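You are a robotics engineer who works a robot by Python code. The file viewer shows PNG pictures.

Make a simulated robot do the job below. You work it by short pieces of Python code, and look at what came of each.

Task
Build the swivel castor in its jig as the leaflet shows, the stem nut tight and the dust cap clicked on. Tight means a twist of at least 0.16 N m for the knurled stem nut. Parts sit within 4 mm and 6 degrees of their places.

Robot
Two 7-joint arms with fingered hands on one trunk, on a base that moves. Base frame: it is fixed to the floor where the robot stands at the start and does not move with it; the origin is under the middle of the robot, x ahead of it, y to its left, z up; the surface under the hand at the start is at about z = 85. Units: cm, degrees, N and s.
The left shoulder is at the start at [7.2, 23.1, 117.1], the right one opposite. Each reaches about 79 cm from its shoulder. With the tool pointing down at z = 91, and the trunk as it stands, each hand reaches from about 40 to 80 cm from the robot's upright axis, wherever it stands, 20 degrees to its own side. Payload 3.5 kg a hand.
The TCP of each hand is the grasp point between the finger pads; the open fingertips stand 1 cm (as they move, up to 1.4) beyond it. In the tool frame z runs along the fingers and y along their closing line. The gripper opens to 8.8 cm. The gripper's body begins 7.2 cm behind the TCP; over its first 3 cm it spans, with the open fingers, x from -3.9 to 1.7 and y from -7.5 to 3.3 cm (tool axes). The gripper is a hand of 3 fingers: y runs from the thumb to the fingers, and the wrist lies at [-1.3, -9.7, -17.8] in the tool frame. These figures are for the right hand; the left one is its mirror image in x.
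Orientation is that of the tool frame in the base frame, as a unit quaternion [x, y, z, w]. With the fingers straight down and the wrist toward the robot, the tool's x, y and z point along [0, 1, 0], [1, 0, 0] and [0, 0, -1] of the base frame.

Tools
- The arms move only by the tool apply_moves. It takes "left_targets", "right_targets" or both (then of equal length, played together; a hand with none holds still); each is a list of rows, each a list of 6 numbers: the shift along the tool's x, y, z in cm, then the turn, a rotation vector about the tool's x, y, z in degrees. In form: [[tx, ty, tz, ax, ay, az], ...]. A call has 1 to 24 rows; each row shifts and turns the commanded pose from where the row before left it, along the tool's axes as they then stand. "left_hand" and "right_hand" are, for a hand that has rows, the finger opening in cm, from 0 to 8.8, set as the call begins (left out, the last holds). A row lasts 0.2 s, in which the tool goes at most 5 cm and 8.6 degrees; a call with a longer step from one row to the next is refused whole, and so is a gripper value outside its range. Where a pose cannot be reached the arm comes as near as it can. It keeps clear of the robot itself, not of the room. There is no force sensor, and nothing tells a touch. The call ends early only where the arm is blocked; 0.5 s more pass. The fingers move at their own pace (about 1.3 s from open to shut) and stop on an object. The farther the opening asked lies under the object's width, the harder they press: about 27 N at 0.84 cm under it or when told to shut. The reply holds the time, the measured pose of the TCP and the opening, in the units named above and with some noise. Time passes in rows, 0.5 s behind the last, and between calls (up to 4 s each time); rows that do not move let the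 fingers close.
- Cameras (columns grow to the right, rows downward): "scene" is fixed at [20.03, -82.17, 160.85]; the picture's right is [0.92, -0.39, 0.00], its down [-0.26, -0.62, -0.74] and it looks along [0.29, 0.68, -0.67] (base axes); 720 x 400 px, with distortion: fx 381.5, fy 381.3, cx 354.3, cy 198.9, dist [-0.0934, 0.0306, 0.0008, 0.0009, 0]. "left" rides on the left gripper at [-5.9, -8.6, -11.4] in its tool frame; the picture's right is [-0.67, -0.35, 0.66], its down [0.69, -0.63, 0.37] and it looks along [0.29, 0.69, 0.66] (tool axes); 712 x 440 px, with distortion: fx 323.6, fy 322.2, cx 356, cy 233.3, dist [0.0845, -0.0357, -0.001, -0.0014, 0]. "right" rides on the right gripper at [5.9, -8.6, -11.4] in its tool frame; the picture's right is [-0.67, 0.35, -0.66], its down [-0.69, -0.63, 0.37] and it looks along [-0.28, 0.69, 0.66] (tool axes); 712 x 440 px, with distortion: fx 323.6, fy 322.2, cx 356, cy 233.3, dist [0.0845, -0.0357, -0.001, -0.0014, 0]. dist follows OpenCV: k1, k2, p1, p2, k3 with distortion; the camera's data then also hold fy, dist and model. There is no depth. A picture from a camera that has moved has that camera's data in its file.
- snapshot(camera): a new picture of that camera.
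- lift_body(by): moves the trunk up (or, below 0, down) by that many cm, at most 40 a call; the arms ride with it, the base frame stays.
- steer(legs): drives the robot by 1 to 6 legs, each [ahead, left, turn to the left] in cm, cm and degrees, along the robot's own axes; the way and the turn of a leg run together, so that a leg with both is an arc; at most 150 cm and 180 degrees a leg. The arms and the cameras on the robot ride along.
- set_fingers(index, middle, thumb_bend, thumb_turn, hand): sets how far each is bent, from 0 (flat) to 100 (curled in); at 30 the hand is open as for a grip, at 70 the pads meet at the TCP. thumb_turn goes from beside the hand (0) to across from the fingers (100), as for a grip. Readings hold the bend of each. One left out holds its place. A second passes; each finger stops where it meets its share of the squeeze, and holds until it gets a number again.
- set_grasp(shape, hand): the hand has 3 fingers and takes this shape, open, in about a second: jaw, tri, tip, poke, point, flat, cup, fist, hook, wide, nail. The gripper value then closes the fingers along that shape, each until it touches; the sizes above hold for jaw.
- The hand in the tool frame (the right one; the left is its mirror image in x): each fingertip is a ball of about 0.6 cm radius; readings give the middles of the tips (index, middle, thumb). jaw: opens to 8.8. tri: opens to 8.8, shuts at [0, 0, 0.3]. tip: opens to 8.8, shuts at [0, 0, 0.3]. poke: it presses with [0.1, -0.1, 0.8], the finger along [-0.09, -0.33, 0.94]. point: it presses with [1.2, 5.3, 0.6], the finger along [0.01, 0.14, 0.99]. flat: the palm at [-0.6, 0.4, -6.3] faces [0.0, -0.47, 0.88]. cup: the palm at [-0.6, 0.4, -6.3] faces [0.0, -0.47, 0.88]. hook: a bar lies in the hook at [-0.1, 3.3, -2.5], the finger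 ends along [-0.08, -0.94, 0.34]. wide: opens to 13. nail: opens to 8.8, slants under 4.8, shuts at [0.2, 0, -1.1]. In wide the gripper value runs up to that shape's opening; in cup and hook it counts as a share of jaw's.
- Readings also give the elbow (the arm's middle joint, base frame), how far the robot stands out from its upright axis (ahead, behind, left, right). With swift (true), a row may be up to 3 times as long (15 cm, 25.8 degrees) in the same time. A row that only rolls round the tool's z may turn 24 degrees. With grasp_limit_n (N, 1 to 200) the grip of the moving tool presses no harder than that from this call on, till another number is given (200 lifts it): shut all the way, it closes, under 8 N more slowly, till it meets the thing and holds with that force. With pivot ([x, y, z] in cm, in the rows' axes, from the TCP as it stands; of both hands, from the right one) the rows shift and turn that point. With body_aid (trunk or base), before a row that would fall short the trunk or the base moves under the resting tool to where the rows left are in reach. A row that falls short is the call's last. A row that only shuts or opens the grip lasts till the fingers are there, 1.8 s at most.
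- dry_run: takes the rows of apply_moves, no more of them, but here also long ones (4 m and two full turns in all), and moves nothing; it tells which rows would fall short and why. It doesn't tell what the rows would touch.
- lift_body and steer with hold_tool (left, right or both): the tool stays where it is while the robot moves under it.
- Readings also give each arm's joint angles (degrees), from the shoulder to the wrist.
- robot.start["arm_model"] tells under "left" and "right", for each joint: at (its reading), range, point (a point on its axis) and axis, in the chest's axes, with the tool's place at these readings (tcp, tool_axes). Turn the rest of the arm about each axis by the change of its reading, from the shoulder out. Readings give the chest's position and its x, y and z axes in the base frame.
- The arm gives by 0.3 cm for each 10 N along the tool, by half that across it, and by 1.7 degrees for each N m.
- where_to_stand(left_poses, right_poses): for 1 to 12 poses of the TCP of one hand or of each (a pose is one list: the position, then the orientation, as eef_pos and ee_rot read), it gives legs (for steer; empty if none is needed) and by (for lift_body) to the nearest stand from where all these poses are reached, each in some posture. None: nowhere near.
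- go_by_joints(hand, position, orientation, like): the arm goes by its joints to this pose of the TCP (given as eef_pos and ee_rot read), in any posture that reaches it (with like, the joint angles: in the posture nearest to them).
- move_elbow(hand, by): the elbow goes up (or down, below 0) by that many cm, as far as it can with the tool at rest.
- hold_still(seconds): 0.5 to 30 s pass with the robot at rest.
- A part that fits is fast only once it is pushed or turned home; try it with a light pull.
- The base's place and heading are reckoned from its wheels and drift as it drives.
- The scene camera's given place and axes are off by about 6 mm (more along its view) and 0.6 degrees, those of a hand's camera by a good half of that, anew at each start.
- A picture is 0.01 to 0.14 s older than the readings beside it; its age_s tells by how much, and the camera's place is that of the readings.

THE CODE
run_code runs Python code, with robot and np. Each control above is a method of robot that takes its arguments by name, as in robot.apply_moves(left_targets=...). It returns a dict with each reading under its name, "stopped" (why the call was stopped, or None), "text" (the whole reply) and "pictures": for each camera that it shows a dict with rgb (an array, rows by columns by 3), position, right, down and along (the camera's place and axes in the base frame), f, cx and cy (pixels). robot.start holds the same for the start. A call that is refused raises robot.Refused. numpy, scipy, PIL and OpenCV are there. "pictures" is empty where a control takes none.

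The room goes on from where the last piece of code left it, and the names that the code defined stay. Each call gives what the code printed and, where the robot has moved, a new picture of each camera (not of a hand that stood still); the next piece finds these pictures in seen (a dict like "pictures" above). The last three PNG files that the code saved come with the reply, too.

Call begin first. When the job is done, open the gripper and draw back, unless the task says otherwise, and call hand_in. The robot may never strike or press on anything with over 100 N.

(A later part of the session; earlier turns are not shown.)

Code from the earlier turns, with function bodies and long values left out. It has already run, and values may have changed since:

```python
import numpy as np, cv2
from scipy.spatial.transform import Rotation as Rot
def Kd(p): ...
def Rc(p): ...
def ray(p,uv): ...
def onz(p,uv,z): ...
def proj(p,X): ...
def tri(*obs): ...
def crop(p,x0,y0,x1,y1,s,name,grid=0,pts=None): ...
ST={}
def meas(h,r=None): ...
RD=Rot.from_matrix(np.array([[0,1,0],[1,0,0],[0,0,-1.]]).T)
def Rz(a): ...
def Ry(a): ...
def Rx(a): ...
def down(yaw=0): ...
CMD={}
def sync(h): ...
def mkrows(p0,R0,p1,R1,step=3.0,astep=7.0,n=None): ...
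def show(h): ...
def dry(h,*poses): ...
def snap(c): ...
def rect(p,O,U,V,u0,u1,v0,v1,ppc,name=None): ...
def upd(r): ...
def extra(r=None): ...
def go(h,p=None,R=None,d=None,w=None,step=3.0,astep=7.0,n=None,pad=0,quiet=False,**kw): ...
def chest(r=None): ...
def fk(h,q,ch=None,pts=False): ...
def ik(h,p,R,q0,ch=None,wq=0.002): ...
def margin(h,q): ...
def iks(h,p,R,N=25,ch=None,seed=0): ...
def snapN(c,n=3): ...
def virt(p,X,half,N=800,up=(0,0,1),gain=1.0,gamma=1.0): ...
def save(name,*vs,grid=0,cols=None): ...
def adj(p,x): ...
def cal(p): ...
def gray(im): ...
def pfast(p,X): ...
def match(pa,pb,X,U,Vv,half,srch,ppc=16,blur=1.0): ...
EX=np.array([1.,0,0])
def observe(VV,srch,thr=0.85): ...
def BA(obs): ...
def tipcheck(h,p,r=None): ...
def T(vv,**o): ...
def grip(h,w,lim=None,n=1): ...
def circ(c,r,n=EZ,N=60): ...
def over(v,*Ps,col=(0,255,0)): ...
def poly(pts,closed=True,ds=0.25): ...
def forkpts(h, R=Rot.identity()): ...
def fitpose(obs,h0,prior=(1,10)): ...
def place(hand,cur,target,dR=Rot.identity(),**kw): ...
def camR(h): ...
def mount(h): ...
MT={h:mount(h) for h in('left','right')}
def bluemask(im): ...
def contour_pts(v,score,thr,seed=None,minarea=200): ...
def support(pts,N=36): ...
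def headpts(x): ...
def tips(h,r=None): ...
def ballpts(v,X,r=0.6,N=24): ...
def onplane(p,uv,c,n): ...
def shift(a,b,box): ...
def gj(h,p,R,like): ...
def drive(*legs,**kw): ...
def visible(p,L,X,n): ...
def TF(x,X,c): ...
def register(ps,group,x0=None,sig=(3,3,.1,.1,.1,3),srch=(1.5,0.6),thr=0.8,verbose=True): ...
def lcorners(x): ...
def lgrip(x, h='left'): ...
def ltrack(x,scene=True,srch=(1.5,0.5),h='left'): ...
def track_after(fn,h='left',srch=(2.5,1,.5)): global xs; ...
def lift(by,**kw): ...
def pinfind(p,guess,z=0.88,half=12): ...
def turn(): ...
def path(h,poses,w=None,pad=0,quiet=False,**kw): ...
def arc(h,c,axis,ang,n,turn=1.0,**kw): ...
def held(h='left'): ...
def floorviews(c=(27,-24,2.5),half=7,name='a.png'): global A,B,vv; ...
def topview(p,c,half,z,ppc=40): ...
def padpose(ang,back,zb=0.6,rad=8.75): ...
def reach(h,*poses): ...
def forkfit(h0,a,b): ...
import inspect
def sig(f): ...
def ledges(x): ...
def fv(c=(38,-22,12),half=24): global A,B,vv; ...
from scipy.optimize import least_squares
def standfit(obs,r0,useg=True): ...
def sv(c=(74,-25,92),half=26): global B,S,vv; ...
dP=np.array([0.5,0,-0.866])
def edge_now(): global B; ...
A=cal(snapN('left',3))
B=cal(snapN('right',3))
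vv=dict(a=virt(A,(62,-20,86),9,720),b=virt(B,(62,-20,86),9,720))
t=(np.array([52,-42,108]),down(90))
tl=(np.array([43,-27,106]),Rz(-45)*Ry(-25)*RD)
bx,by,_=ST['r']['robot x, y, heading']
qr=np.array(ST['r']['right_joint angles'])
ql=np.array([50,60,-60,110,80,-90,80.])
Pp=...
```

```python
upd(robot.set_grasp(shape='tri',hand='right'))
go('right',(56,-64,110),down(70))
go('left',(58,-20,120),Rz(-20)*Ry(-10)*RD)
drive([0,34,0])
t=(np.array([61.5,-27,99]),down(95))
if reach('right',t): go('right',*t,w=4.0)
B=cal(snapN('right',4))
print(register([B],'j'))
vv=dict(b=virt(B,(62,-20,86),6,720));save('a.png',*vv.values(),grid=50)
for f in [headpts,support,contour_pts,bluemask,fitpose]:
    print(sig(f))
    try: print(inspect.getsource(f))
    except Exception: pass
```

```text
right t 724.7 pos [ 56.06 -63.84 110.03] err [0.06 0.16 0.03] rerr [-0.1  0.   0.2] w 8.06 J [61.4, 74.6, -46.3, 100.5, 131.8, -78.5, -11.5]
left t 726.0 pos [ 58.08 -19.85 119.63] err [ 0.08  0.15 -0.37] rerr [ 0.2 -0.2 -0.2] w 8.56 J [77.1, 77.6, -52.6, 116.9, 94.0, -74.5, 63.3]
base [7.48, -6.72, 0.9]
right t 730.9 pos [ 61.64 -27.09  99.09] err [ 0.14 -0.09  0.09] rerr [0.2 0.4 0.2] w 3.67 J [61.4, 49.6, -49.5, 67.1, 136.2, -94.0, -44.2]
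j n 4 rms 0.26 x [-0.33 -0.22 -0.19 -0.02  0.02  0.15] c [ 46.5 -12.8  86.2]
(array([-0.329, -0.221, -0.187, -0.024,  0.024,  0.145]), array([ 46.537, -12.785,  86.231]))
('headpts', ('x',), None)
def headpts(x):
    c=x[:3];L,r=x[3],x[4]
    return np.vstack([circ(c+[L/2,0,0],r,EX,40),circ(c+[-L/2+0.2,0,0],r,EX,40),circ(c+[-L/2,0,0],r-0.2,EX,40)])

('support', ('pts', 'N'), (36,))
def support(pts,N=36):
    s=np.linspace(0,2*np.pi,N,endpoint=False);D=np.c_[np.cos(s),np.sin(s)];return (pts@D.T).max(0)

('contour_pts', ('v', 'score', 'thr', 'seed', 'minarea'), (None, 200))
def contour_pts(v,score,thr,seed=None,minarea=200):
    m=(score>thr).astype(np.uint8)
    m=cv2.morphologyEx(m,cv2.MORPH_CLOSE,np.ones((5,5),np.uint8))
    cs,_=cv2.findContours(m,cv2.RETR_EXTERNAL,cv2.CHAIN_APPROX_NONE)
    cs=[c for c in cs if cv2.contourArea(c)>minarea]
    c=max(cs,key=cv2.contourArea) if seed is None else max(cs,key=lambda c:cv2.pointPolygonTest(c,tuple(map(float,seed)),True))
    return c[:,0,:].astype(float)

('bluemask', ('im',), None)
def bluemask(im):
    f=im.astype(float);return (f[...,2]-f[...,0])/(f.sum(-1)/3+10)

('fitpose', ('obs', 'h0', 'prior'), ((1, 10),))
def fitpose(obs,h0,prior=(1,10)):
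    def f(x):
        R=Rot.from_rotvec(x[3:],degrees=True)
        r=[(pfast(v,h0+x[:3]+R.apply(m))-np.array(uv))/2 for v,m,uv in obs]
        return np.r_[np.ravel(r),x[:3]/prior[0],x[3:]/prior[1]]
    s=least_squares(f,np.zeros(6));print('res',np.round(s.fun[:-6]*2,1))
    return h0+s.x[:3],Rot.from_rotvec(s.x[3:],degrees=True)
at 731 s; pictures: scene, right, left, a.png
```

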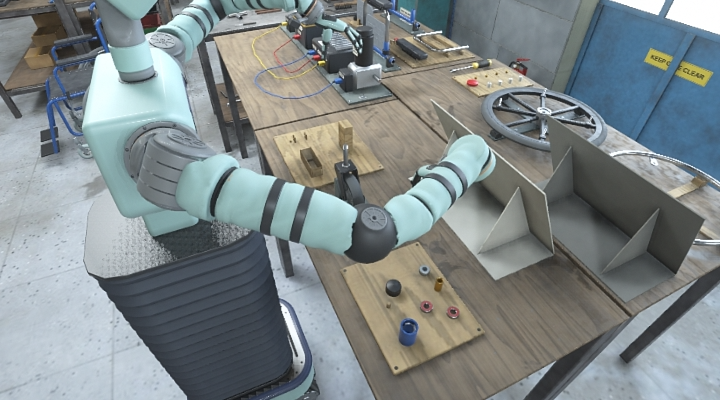

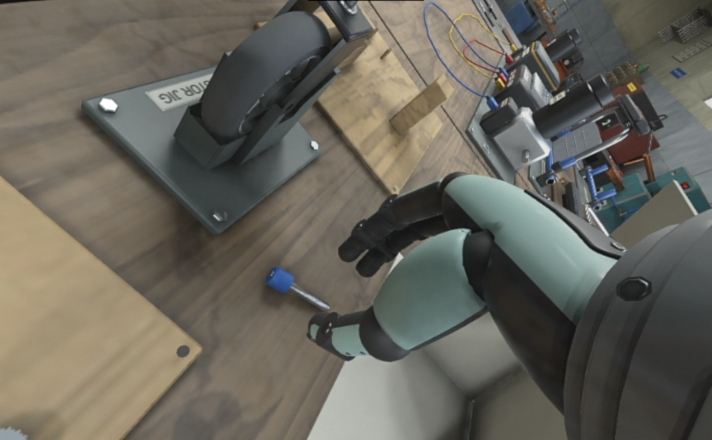

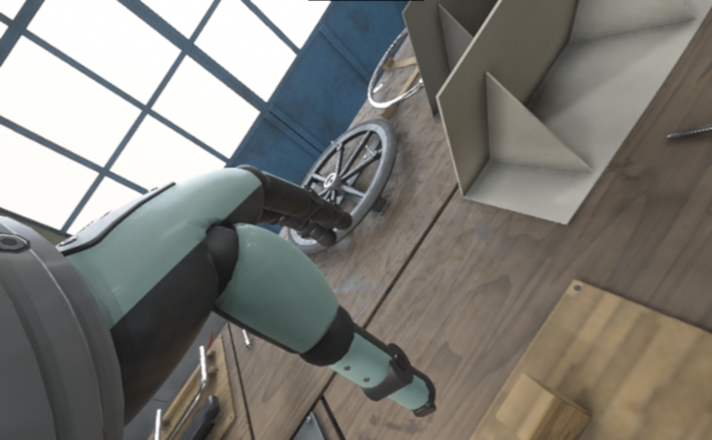

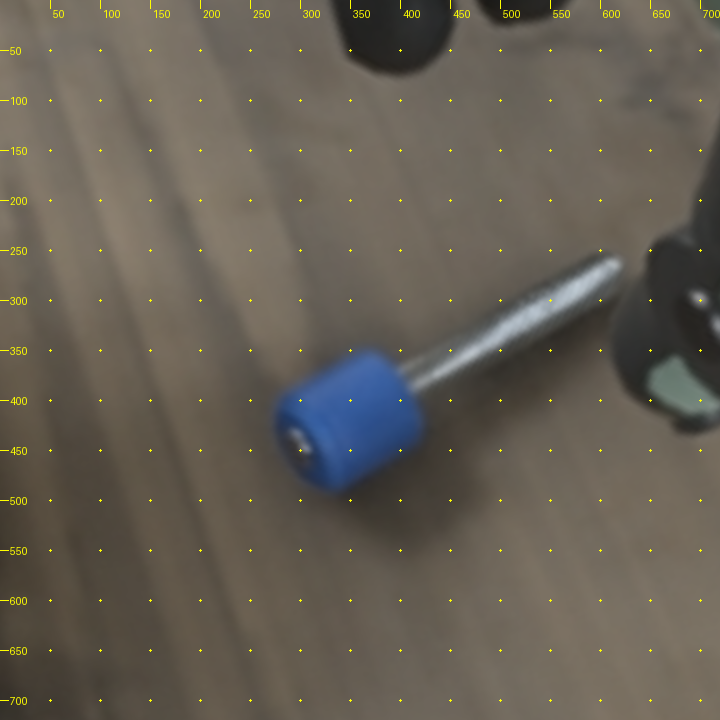

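```python
def paxis(yaw,pit): return np.array([np.cos(np.radians(yaw))*np.cos(np.radians(pit)),np.sin(np.radians(yaw))*np.cos(np.radians(pit)),np.sin(np.radians(pit))])
PL=6.08
def phead(x):
    c=x[:3];a=paxis(x[3],x[4]);L=1.76;r=0.88
    return np.vstack([circ(c+a*L/2,r,a,40),circ(c+a*(-L/2+0.2),r,a,40),circ(c-a*L/2,r-0.2,a,40)])
def ptip(x): return x[:3]+PL*paxis(x[3],x[4])
def pmodel(x):
    a=paxis(x[3],x[4])
    return np.vstack([phead(x),circ(x[:3]+a*3,0.4,a,20),circ(x[:3]+a*(PL-0.6),0.4,a,20),ptip(x)[None]])
def pfit(obs,x0,w=(0,0,0,0,0)):
    data=[]
    for v,tip,usehead in obs:
        sp=support(contour_pts(v,bluemask(v['rgb']),0.45)) if usehead else None
        data.append((v,tip,sp))
    def f(x):
        o=[]
        for v,tip,sp in data:
            if sp is not None: o+=list((support(pfast(v,phead(x)))-sp)/3)
            if tip is not None: o+=list(pfast(v,ptip(x)[None])[0]-np.array(tip))
        return np.r_[o,(x-x0)*np.array(w)]
    s=least_squares(f,np.array(x0,float));print('rms',np.round(np.sqrt(np.mean(s.fun**2)),2),'x',np.round(s.x,2),'tip',np.round(ptip(s.x),2));return s.x
v1=vv['b']
xp=pfit([(v1,(619,262),True)],np.array([60.3,-21.3,85.88,22,-5.3]),w=(0,0,300,0,30))
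t=(np.array([xp[0]+1.5,xp[1]-1.2,92]),down(105))
if reach('right',t): go('right',*t,w=6.5)
B=cal(snapN('right',4));v2=virt(B,(62,-20.5,86),6,720)
save('a.png',over(v1,pmodel(xp)),over(v2,pmodel(xp)),grid=50)
```

```text
rms 0.71 x [ 61.43 -21.01  85.88  19.23  -5.29] tip [ 67.14 -19.02  85.32]
right t 732.2 pos [ 62.88 -22.41  92.1 ] err [-0.05 -0.2   0.1 ] rerr [ 0.   0.  -0.1] w 6.38 J [63.3, 34.9, -51.0, 49.7, 132.9, -97.1, -57.6]
at 732 s; pictures: scene, right, a.png
```

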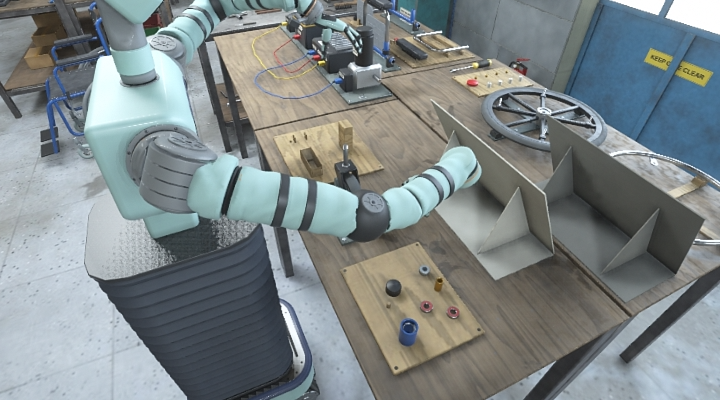

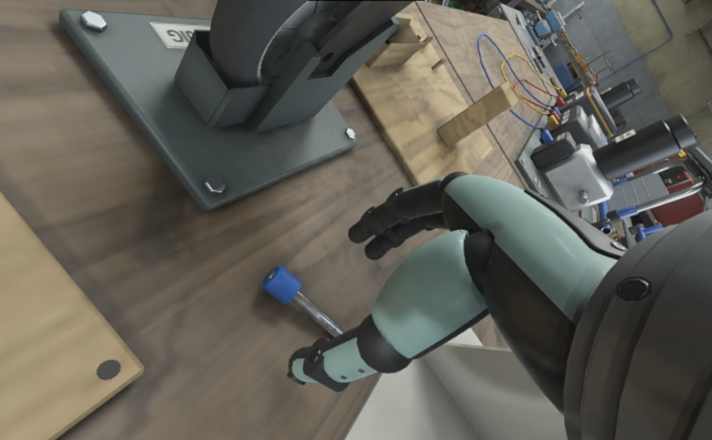

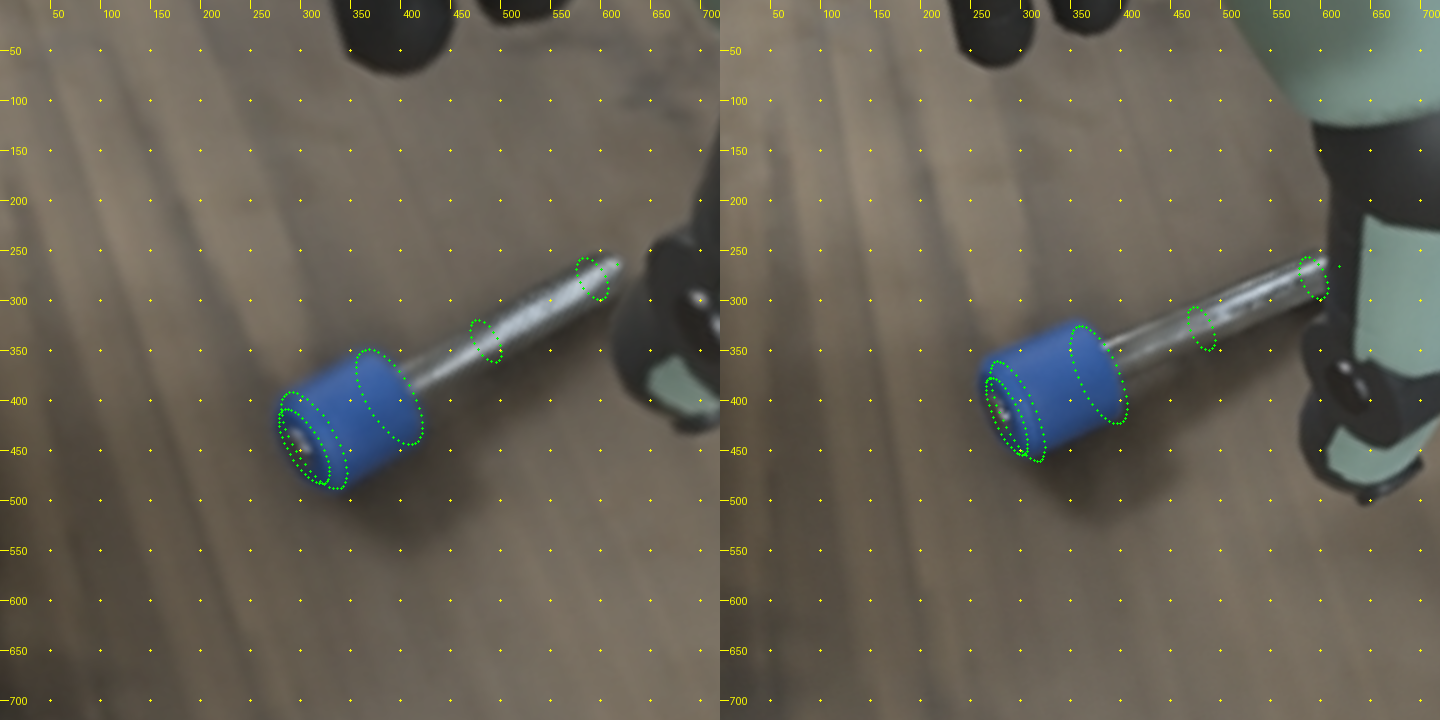

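```python
xp=pfit([(v2,None,True)],xp,w=(0,0,300,30,30))
a=paxis(xp[3],0)
Rp=Rz(xp[3])*Ry(2)*down(90)
def avgpose(h,n=4):
    P=[];Q=[]
    for i in range(n):
        r=upd(robot.hold_still(seconds=0.5)) if False else upd(robot.apply_moves(**{h+'_targets':[[0.]*6]}))
        p,R=meas(h);P.append(p);Q.append(R.as_quat())
    return np.mean(P,0),Rot.from_quat(Q).mean()
def intool(x,pic,h='right'):
    p,R=meas(h);return np.round(R.inv().apply(x[:3]-p),2),np.round(R.inv().apply(paxis(x[3],x[4])),3)
t=(xp[:3]+0.06*a+[0,0,2.3],Rp)
print(ST['r']['right_elbow'])
if reach('right',t): go('right',*t,w=3.6,step=1.5)
print(ST['r']['right_elbow'])
B=cal(snapN('right',4));v3=virt(B,xp[:3]+1.5*a,5,720)
save('a.png',over(v3,pmodel(xp),),over(v3,*[circ(q,0.6,v3['along']) for q in tips('right')]),grid=50)
```

```text
rms 0.28 x [ 61.36 -20.88  85.88  19.23  -5.29] tip [ 67.08 -18.89  85.32]
[39.31, -39.99, 113.76]
right t 733.4 pos [ 61.49 -20.96  88.26] err [ 0.07 -0.1   0.08] rerr [ 0.1  0.1 -0.2] w 2.99 J [62.2, 29.8, -51.8, 43.8, 131.7, -98.6, -62.2]
[39.4, -37.88, 112.56]
at 734 s; pictures: scene, right, a.png
```

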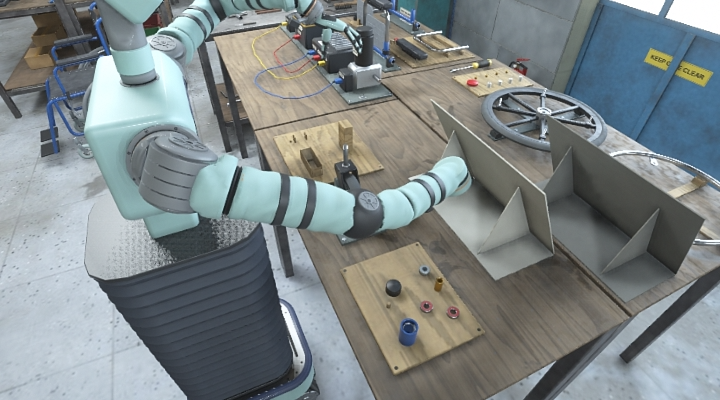

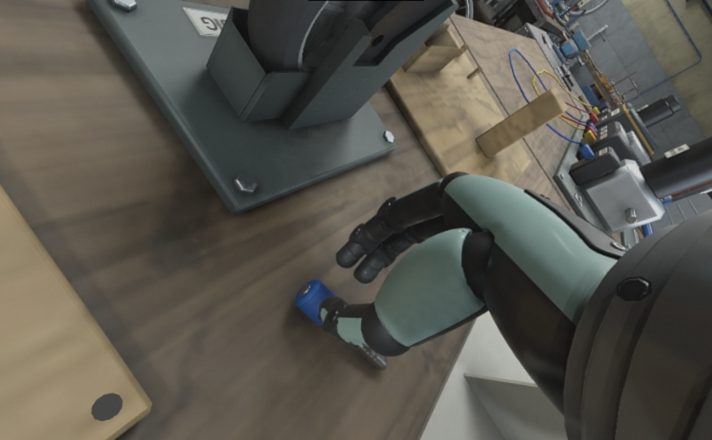

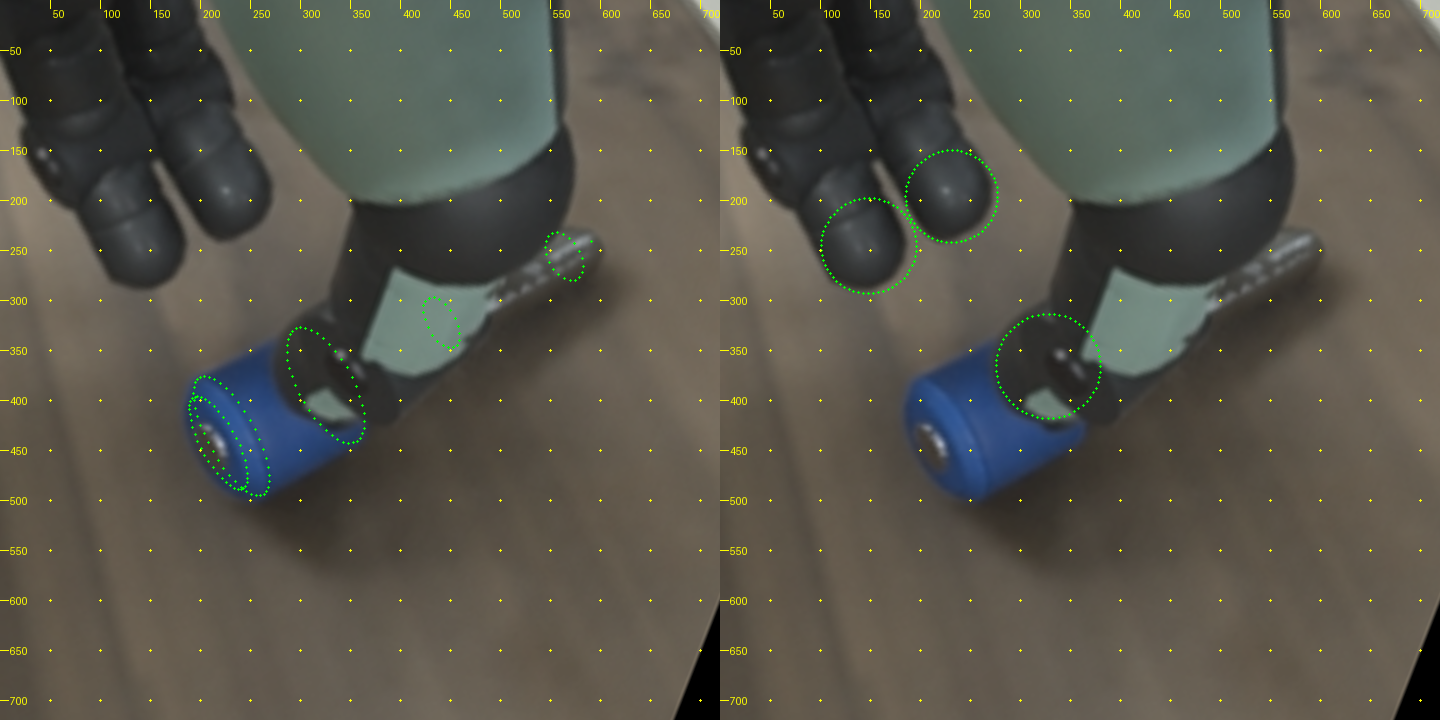

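```python
tgt=xp[:3]+0.05*a;tgt[2]=86.15
go('right',tgt+[0,0,0.3],Rp,w=3.2,step=0.8)
pm,Rm=avgpose('right',4);print(pm,pm-CMD['right'][0])
go('right',CMD['right'][0]+tgt-pm,step=0.5)
pm,Rm=avgpose('right',4);print(pm,pm-tgt)
def toolview(h='right',c=(-2.2,0,0.3),half=5,n=3,N=720):
    P=cal(snapN(h,n));p,R=meas(h)
    Q=dict(P);Ri=R.inv()
    # camera in the tool frame (fixed mount)
    m=MT[h]
    Q['position'],Q['right'],Q['down'],Q['along']=m
    return virt(Q,c,half,N,up=(0,0,-1),gamma=.85)
MT={}
for h in ('right','left'):
    L=[]
    for i in range(6):
        r=robot.snapshot(camera=h);P=cal(r['pictures'][h]|{'cam':h});
        try: p,R=meas(h,r)
        except Exception as e: p,R=meas(h)
        Ri=R.inv();L.append([Ri.apply(np.array(P['position'])-p)]+[Ri.apply(P[k]) for k in ('right','down','along')])
    L=np.array(L);MT[h]=L.mean(0);print(h,np.round(MT[h],3),np.round(L.std(0)[0],3))
tv0=toolview();save('a.png',over(tv0,pmodel(np.array([0.05,0,0.27,180,3]))),grid=50)
```

```text
right t 734.9 pos [ 61.62 -21.    86.47] err [ 0.21 -0.13  0.02] rerr [-0.1 -0.  -0.2] w 3.13 J [61.9, 27.4, -51.5, 39.2, 130.5, -97.8, -65.6]
[ 61.595 -21.03   86.45 ] [ 0.187 -0.163  0.   ]
right t 737.1 pos [ 61.39 -20.85  86.21] err [ 0.17 -0.15  0.06] rerr [-0.1 -0.  -0.2] w 3.13 J [61.3, 27.5, -51.5, 39.8, 130.1, -97.3, -65.6]
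[ 61.38 -20.85  86.21] [-0.028  0.017  0.06 ]
right [[  6.157  -9.022 -11.818]
 [ -0.668   0.347  -0.658]
 [ -0.686  -0.63    0.365]
 [ -0.288   0.695   0.659]] [0. 0. 0.]
left [[ -5.884  -8.873 -11.368]
 [ -0.672  -0.354   0.651]
 [  0.684  -0.634   0.362]
 [  0.284   0.688   0.668]] [0. 0. 0.]
at 738 s; pictures: scene, right, a.png
```

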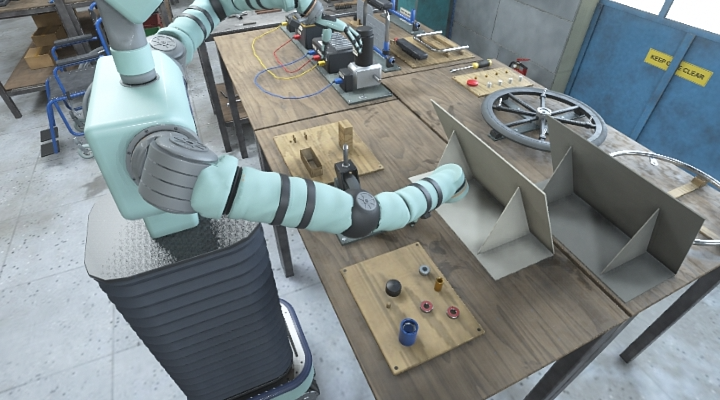

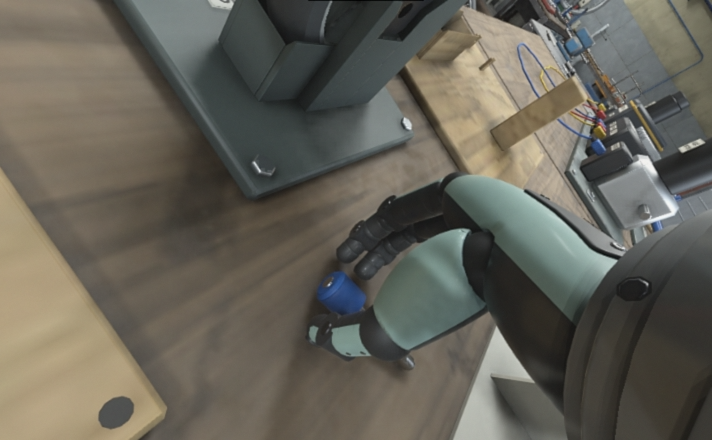

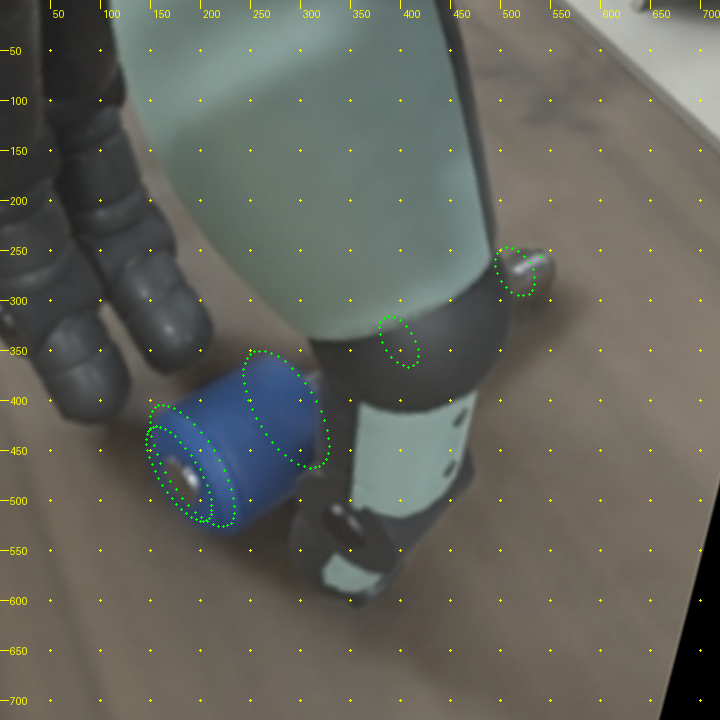

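```python
go('right',d=[0,0,-0.13],step=0.5)
grip('right',0,lim=4,n=1)
grip('right',0,n=4)
T0=toolview(n=2)
go('right',d=[0,0,0.8],step=0.4)
T1=toolview(n=2);held('right')
upd(robot.hold_still(seconds=7));T2=toolview(n=2);held('right')
upd(robot.hold_still(seconds=8));T3=toolview(n=2);held('right')
m=pmodel(np.array([0.05,0,0.27,180,3]))
save('a.png',*[over(t,m) for t in (T0,T1,T2,T3)],cols=2)
```

```text
right t 738.9 pos [ 61.37 -20.83  86.15] err [ 0.15 -0.13  0.13] rerr [-0.   0.1 -0.2] w 3.13 J [61.3, 27.3, -51.5, 39.5, 130.0, -97.2, -65.9]
right t 740.2 pos [ 61.38 -20.82  86.15] err [ 0.16 -0.12  0.13] rerr [-0.  -0.  -0.2] w 1.23 J [61.3, 27.3, -51.5, 39.5, 130.0, -97.2, -65.9]
[[0.66, 1.21, 0.41], [-0.69, 1.14, 0.44], [-0.05, -1.44, 0.33]] [64.0, 64.0, 63.0, 100.0]
right t 741.1 pos [ 61.38 -20.81  86.15] err [ 0.16 -0.11  0.13] rerr [-0.1 -0.  -0.2] w 1.25 J [61.3, 27.3, -51.5, 39.5, 130.0, -97.2, -65.9]
[[0.66, 1.21, 0.41], [-0.69, 1.14, 0.44], [-0.05, -1.44, 0.33]] [64.0, 64.0, 63.0, 100.0]
right t 742.0 pos [ 61.39 -21.02  86.96] err [ 0.17 -0.32  0.14] rerr [-0.1 -0.  -0.2] w 1.25 J [61.3, 28.4, -51.4, 41.8, 130.4, -97.6, -64.1]
   tips [[0.7, 1.23, 0.32], [-0.69, 1.14, 0.44], [-0.05, -1.44, 0.33]] w 1.25
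   tips [[0.7, 1.23, 0.32], [-0.79, 1.26, 0.28], [0.02, -1.39, 0.14]] w 1.3
   tips [[0.8, 1.06, 0.29], [-0.79, 1.26, 0.28], [0.02, -1.52, 0.33]] w 1.17
at 757 s; pictures: scene, right, a.png
```

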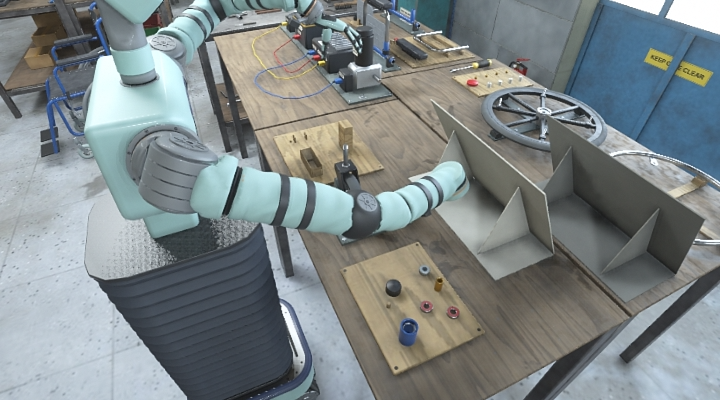

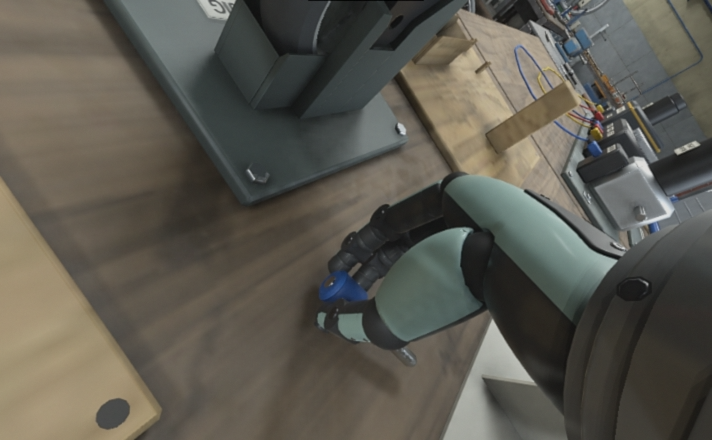

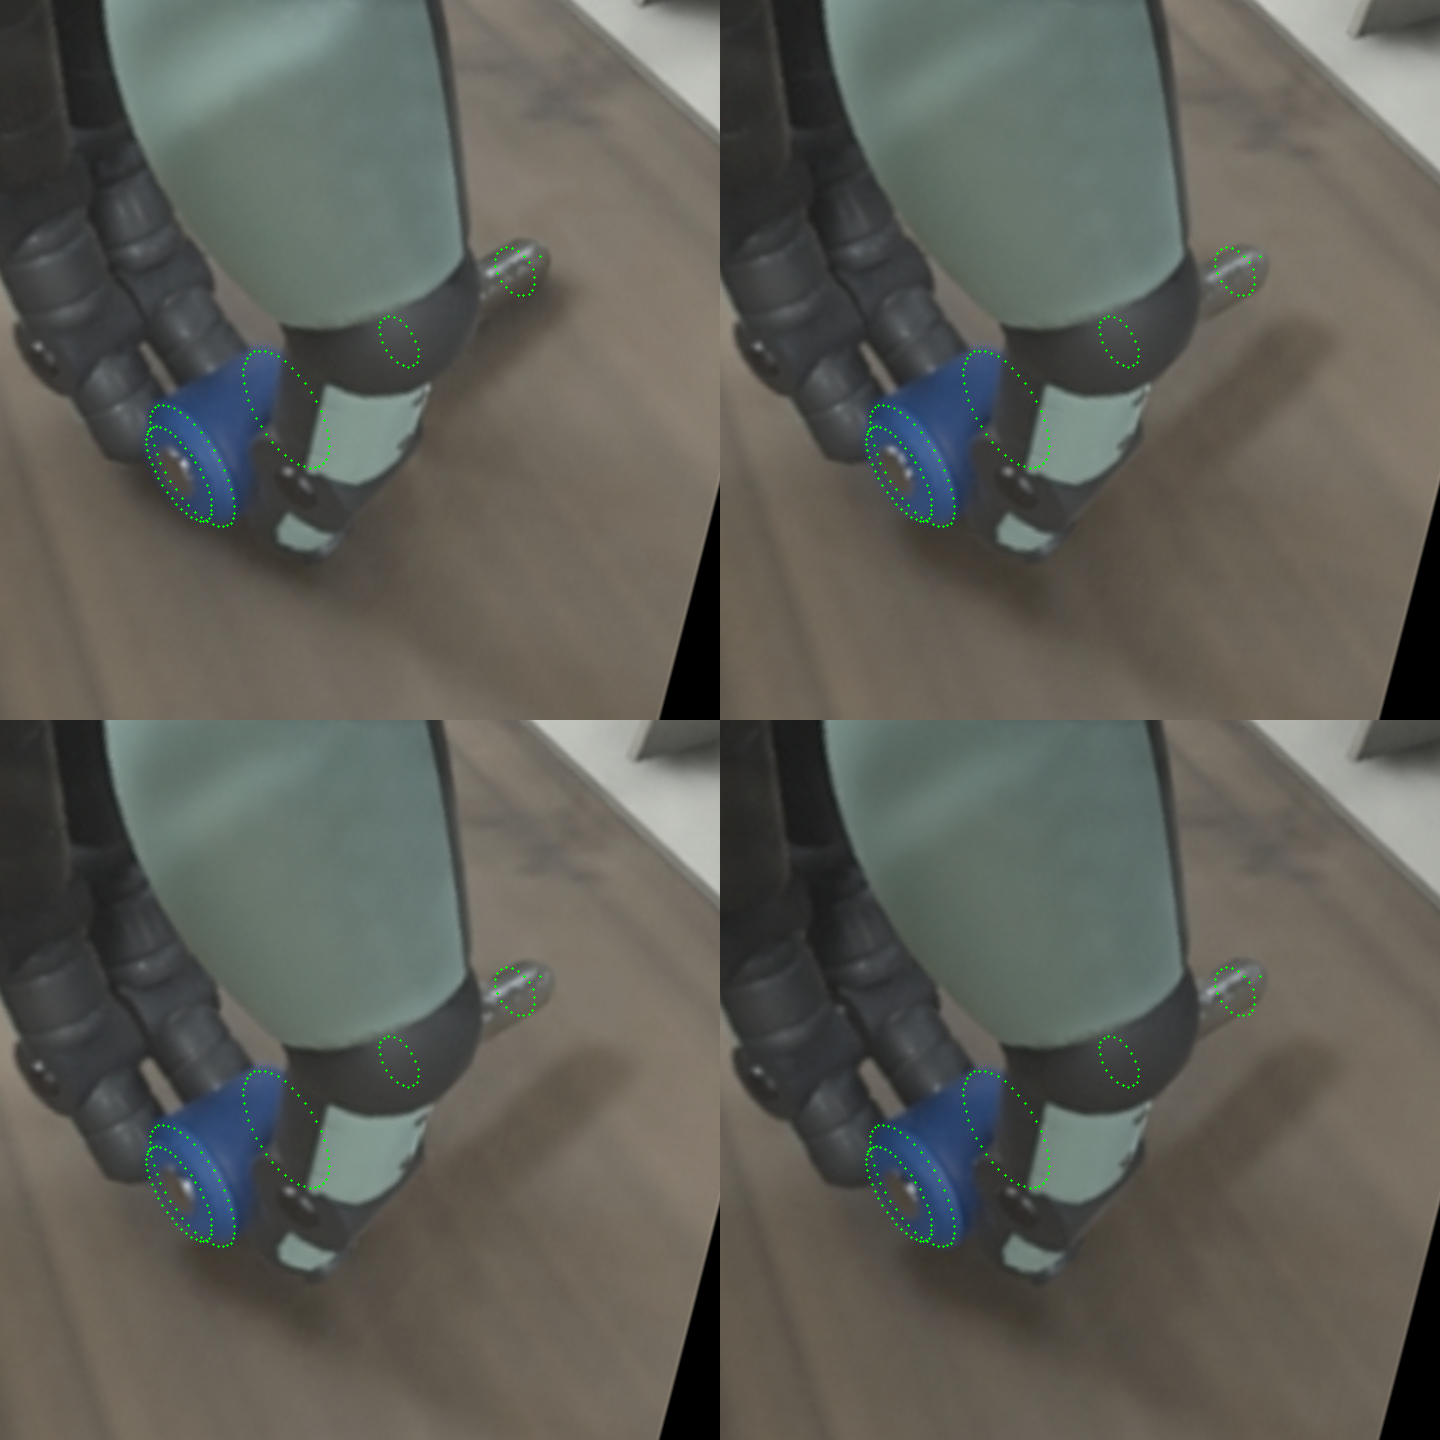

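```python
Ri=Ry(-3.2)*down(90)
t=(np.array([60.5,-25.2,88.8]),Ri)
assert reach('right',t)
go('right',d=[0,0,1.2],step=0.6,quiet=True)
go('right',*t,step=1.0,astep=3)
drive([-6,0,0]);CMD['right']=(CMD['right'][0],CMD['right'][1])
held('right')
Rl=Rz(-35)*Ry(-15)*RD
tl=[(np.array([46,4,112]),Rl),(np.array([45,1.5,97]),Rl)]
if reach('left',*tl):
    go('left',*tl[0],w=0.5,step=4);go('left',*tl[1])
held('right')
T4=toolview(n=2);A=cal(snapN('left',3))
save('a.png',over(T4,m),virt(A,(45,-12.9,93),7,720))
```

```text
right t 759.7 pos [ 60.69 -25.34  89.09] err [ 0.19 -0.14  0.29] rerr [ 0.  -0.  -0.2] w 1.06 J [51.3, 45.7, -49.4, 70.3, 121.0, -76.8, -49.7]
base [1.34, -6.39, 0.8]
   tips [[0.78, 1.1, 0.41], [-0.79, 1.26, 0.28], [0.02, -1.47, 0.32]] w 1.05
left t 762.5 pos [ 46.3    3.83 112.11] err [ 0.3  -0.17  0.11] rerr [0.1 0.2 0.3] w 2.41 J [69.0, 67.4, -54.6, 130.6, 73.5, -68.3, 69.8]
left t 764.3 pos [45.29  1.47 96.99] err [ 0.29 -0.03 -0.01] rerr [-0.1  0.3  0.3] w 0.59 J [49.3, 54.3, -61.7, 125.7, 42.6, -63.5, 71.4]
   tips [[0.78, 1.1, 0.41], [-0.79, 1.26, 0.28], [0.02, -1.47, 0.32]] w 1.05
at 764 s; pictures: scene, right, left, a.png
```

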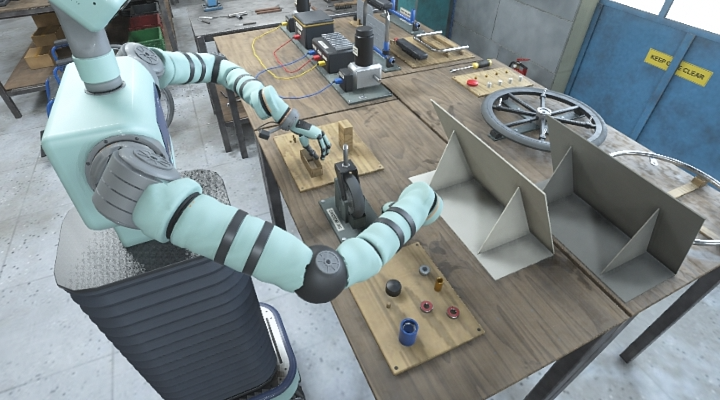

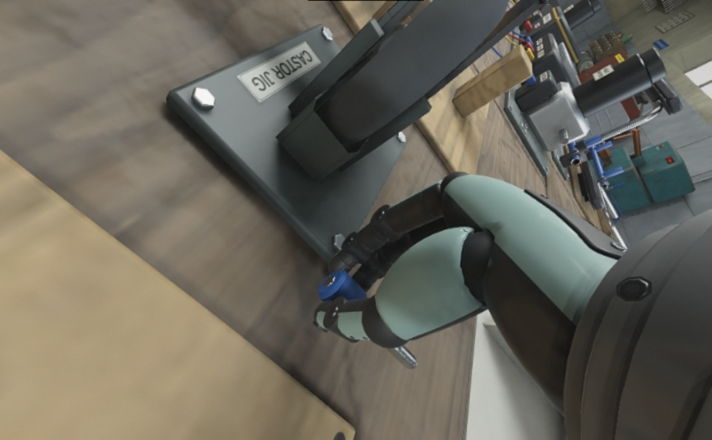

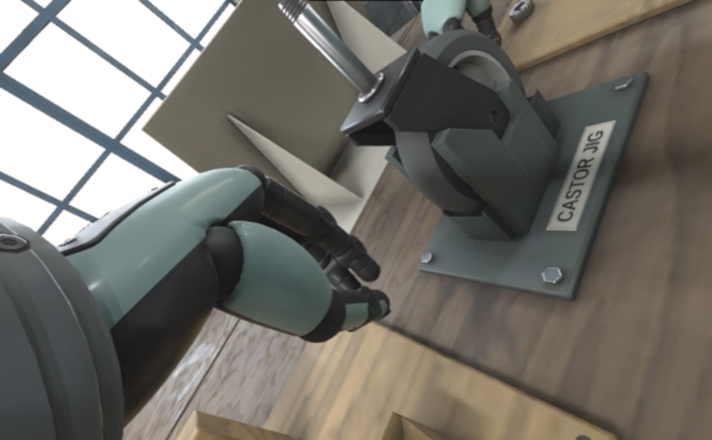

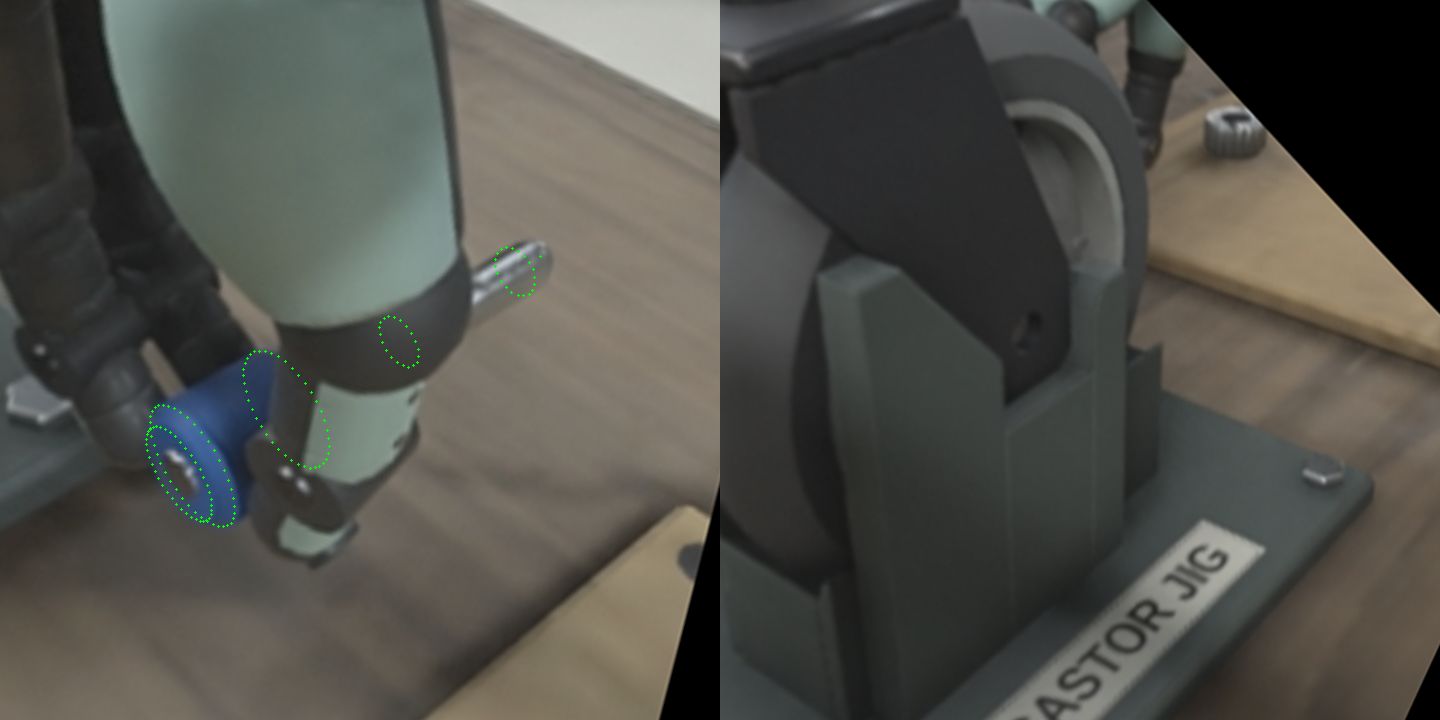

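```python
tt=[(np.array([38.8,-25.0,88.8]),Ri),(np.array([38.8,-13.0,89.0]),Ri),(np.array([38.8,-13.0,93.1]),Ri)]
assert reach('right',*tt)
go('right',*tt[0],step=2.0,quiet=True);go('right',*tt[1],step=2.0,quiet=True);go('right',*tt[2],step=1.2)
held('right')
A=cal(snapN('left',3));B=cal(snapN('right',3))
xa=register([A],'j')[0];xb=register([B],'j')[0]
vv=dict(a=virt(A,(43.5,-13,92.9),5.5,720,gamma=.7),b=virt(B,(43.5,-13,92.9),5.5,720,gamma=.7));save('a.png',*vv.values(),grid=50)
```

```text
right t 769.5 pos [ 38.91 -12.96  92.99] err [ 0.11  0.04 -0.11] rerr [ 0.  -0.1 -0.1] w 1.13 J [47.4, 49.5, -56.3, 115.8, 93.6, -67.6, -6.2]
   tips [[0.78, 1.1, 0.41], [-0.72, 1.13, 0.4], [0.18, -1.53, 0.38]] w 1.13
j n 6 rms 0.47 x [-0.29 -0.2   0.03 -0.03  0.06 -0.25] c [ 46.5 -12.8  86.2]
no matches
at 770 s; pictures: scene, right, a.png
```

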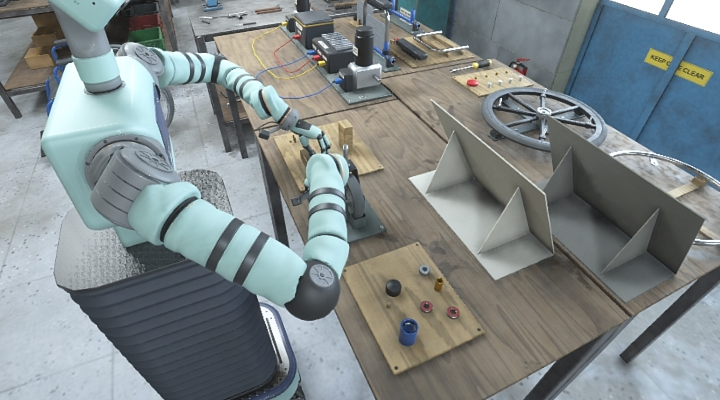

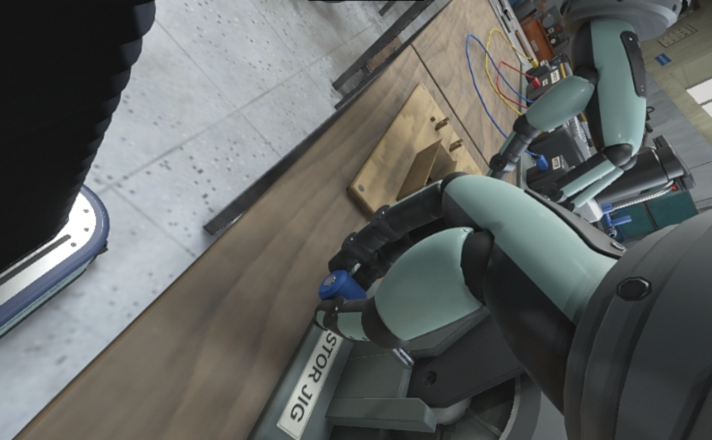

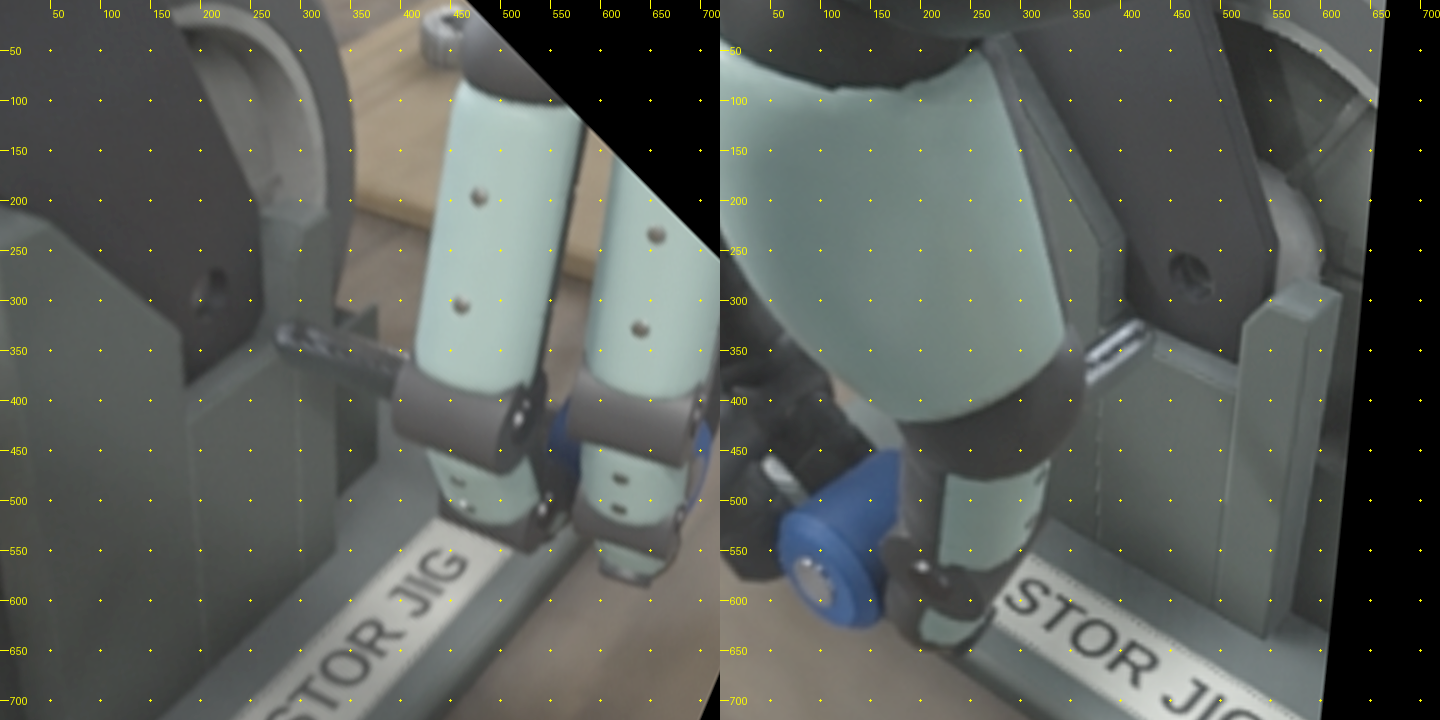

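```python
H,e=T(vv,a=(210,294),b=(471,276));print('hole',H,e)
Tp,e=T(vv,a=(291,337),b=(414,333));print('tip',Tp,e)
p,R=meas('right');hd=p+R.apply([0.03,0,0.25]);ax=(Tp-hd);print('head',hd,'axis',ax,np.degrees(ax[1:]/ax[0]))
va=virt(A,(45.7,-13,92.9),2.2,720,gamma=.6);vb=virt(B,(45.7,-13,92.9),2.2,720,gamma=.6)
ax/=np.linalg.norm(ax)
mm=np.vstack([circ(H,0.45,EX,40),circ(Tp-ax*0.5,0.4,ax,24),circ(Tp-ax*1.5,0.4,ax,24),Tp[None]])
save('a.png',over(va,mm),over(vb,mm),grid=50)
```

```text
hole [ 46.43 -13.06  92.98] [4.2, 4.1]
tip [ 44.83 -13.08  92.73] [3.8, 3.8]
head [ 38.895 -12.96   92.739] axis [ 5.935 -0.12  -0.009] [-1.159 -0.084]
at 770 s; pictures: a.png
```

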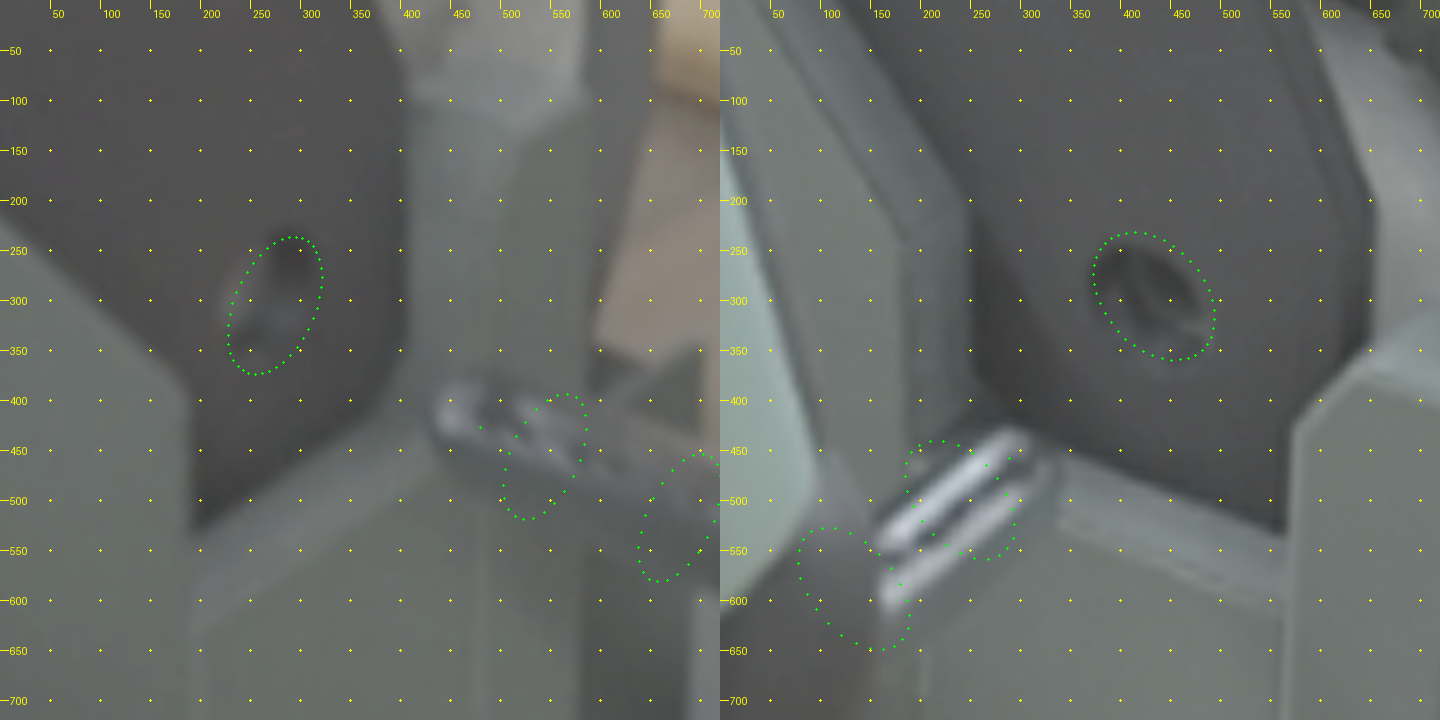

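```python
place('right',Tp,H+[-0.75,0,-0.02],Rz(1.0),step=0.5)
A=cal(snapN('left',3));B=cal(snapN('right',3))
vv=dict(a=virt(A,(45.9,-13,92.9),2.2,720,gamma=.6),b=virt(B,(45.9,-13,92.9),2.2,720,gamma=.6))
mm=np.vstack([circ(H,0.45,EX,40),circ(H-EX*1.2,0.4,EX,24),circ(H-EX*2.2,0.4,EX,24)])
save('a.png',*[over(v,mm) for v in vv.values()],grid=50);held('right')
```

```text
right t 770.3 pos [ 39.92 -13.1   93.39] err [ 0.27 -0.02  0.06] rerr [0.1 0.2 0.3] w 1.13 J [48.6, 49.1, -56.1, 113.5, 96.7, -68.2, -9.2]
   tips [[0.78, 1.1, 0.41], [-0.72, 1.13, 0.4], [0.18, -1.53, 0.38]] w 1.13
at 770 s; pictures: scene, right, a.png
```

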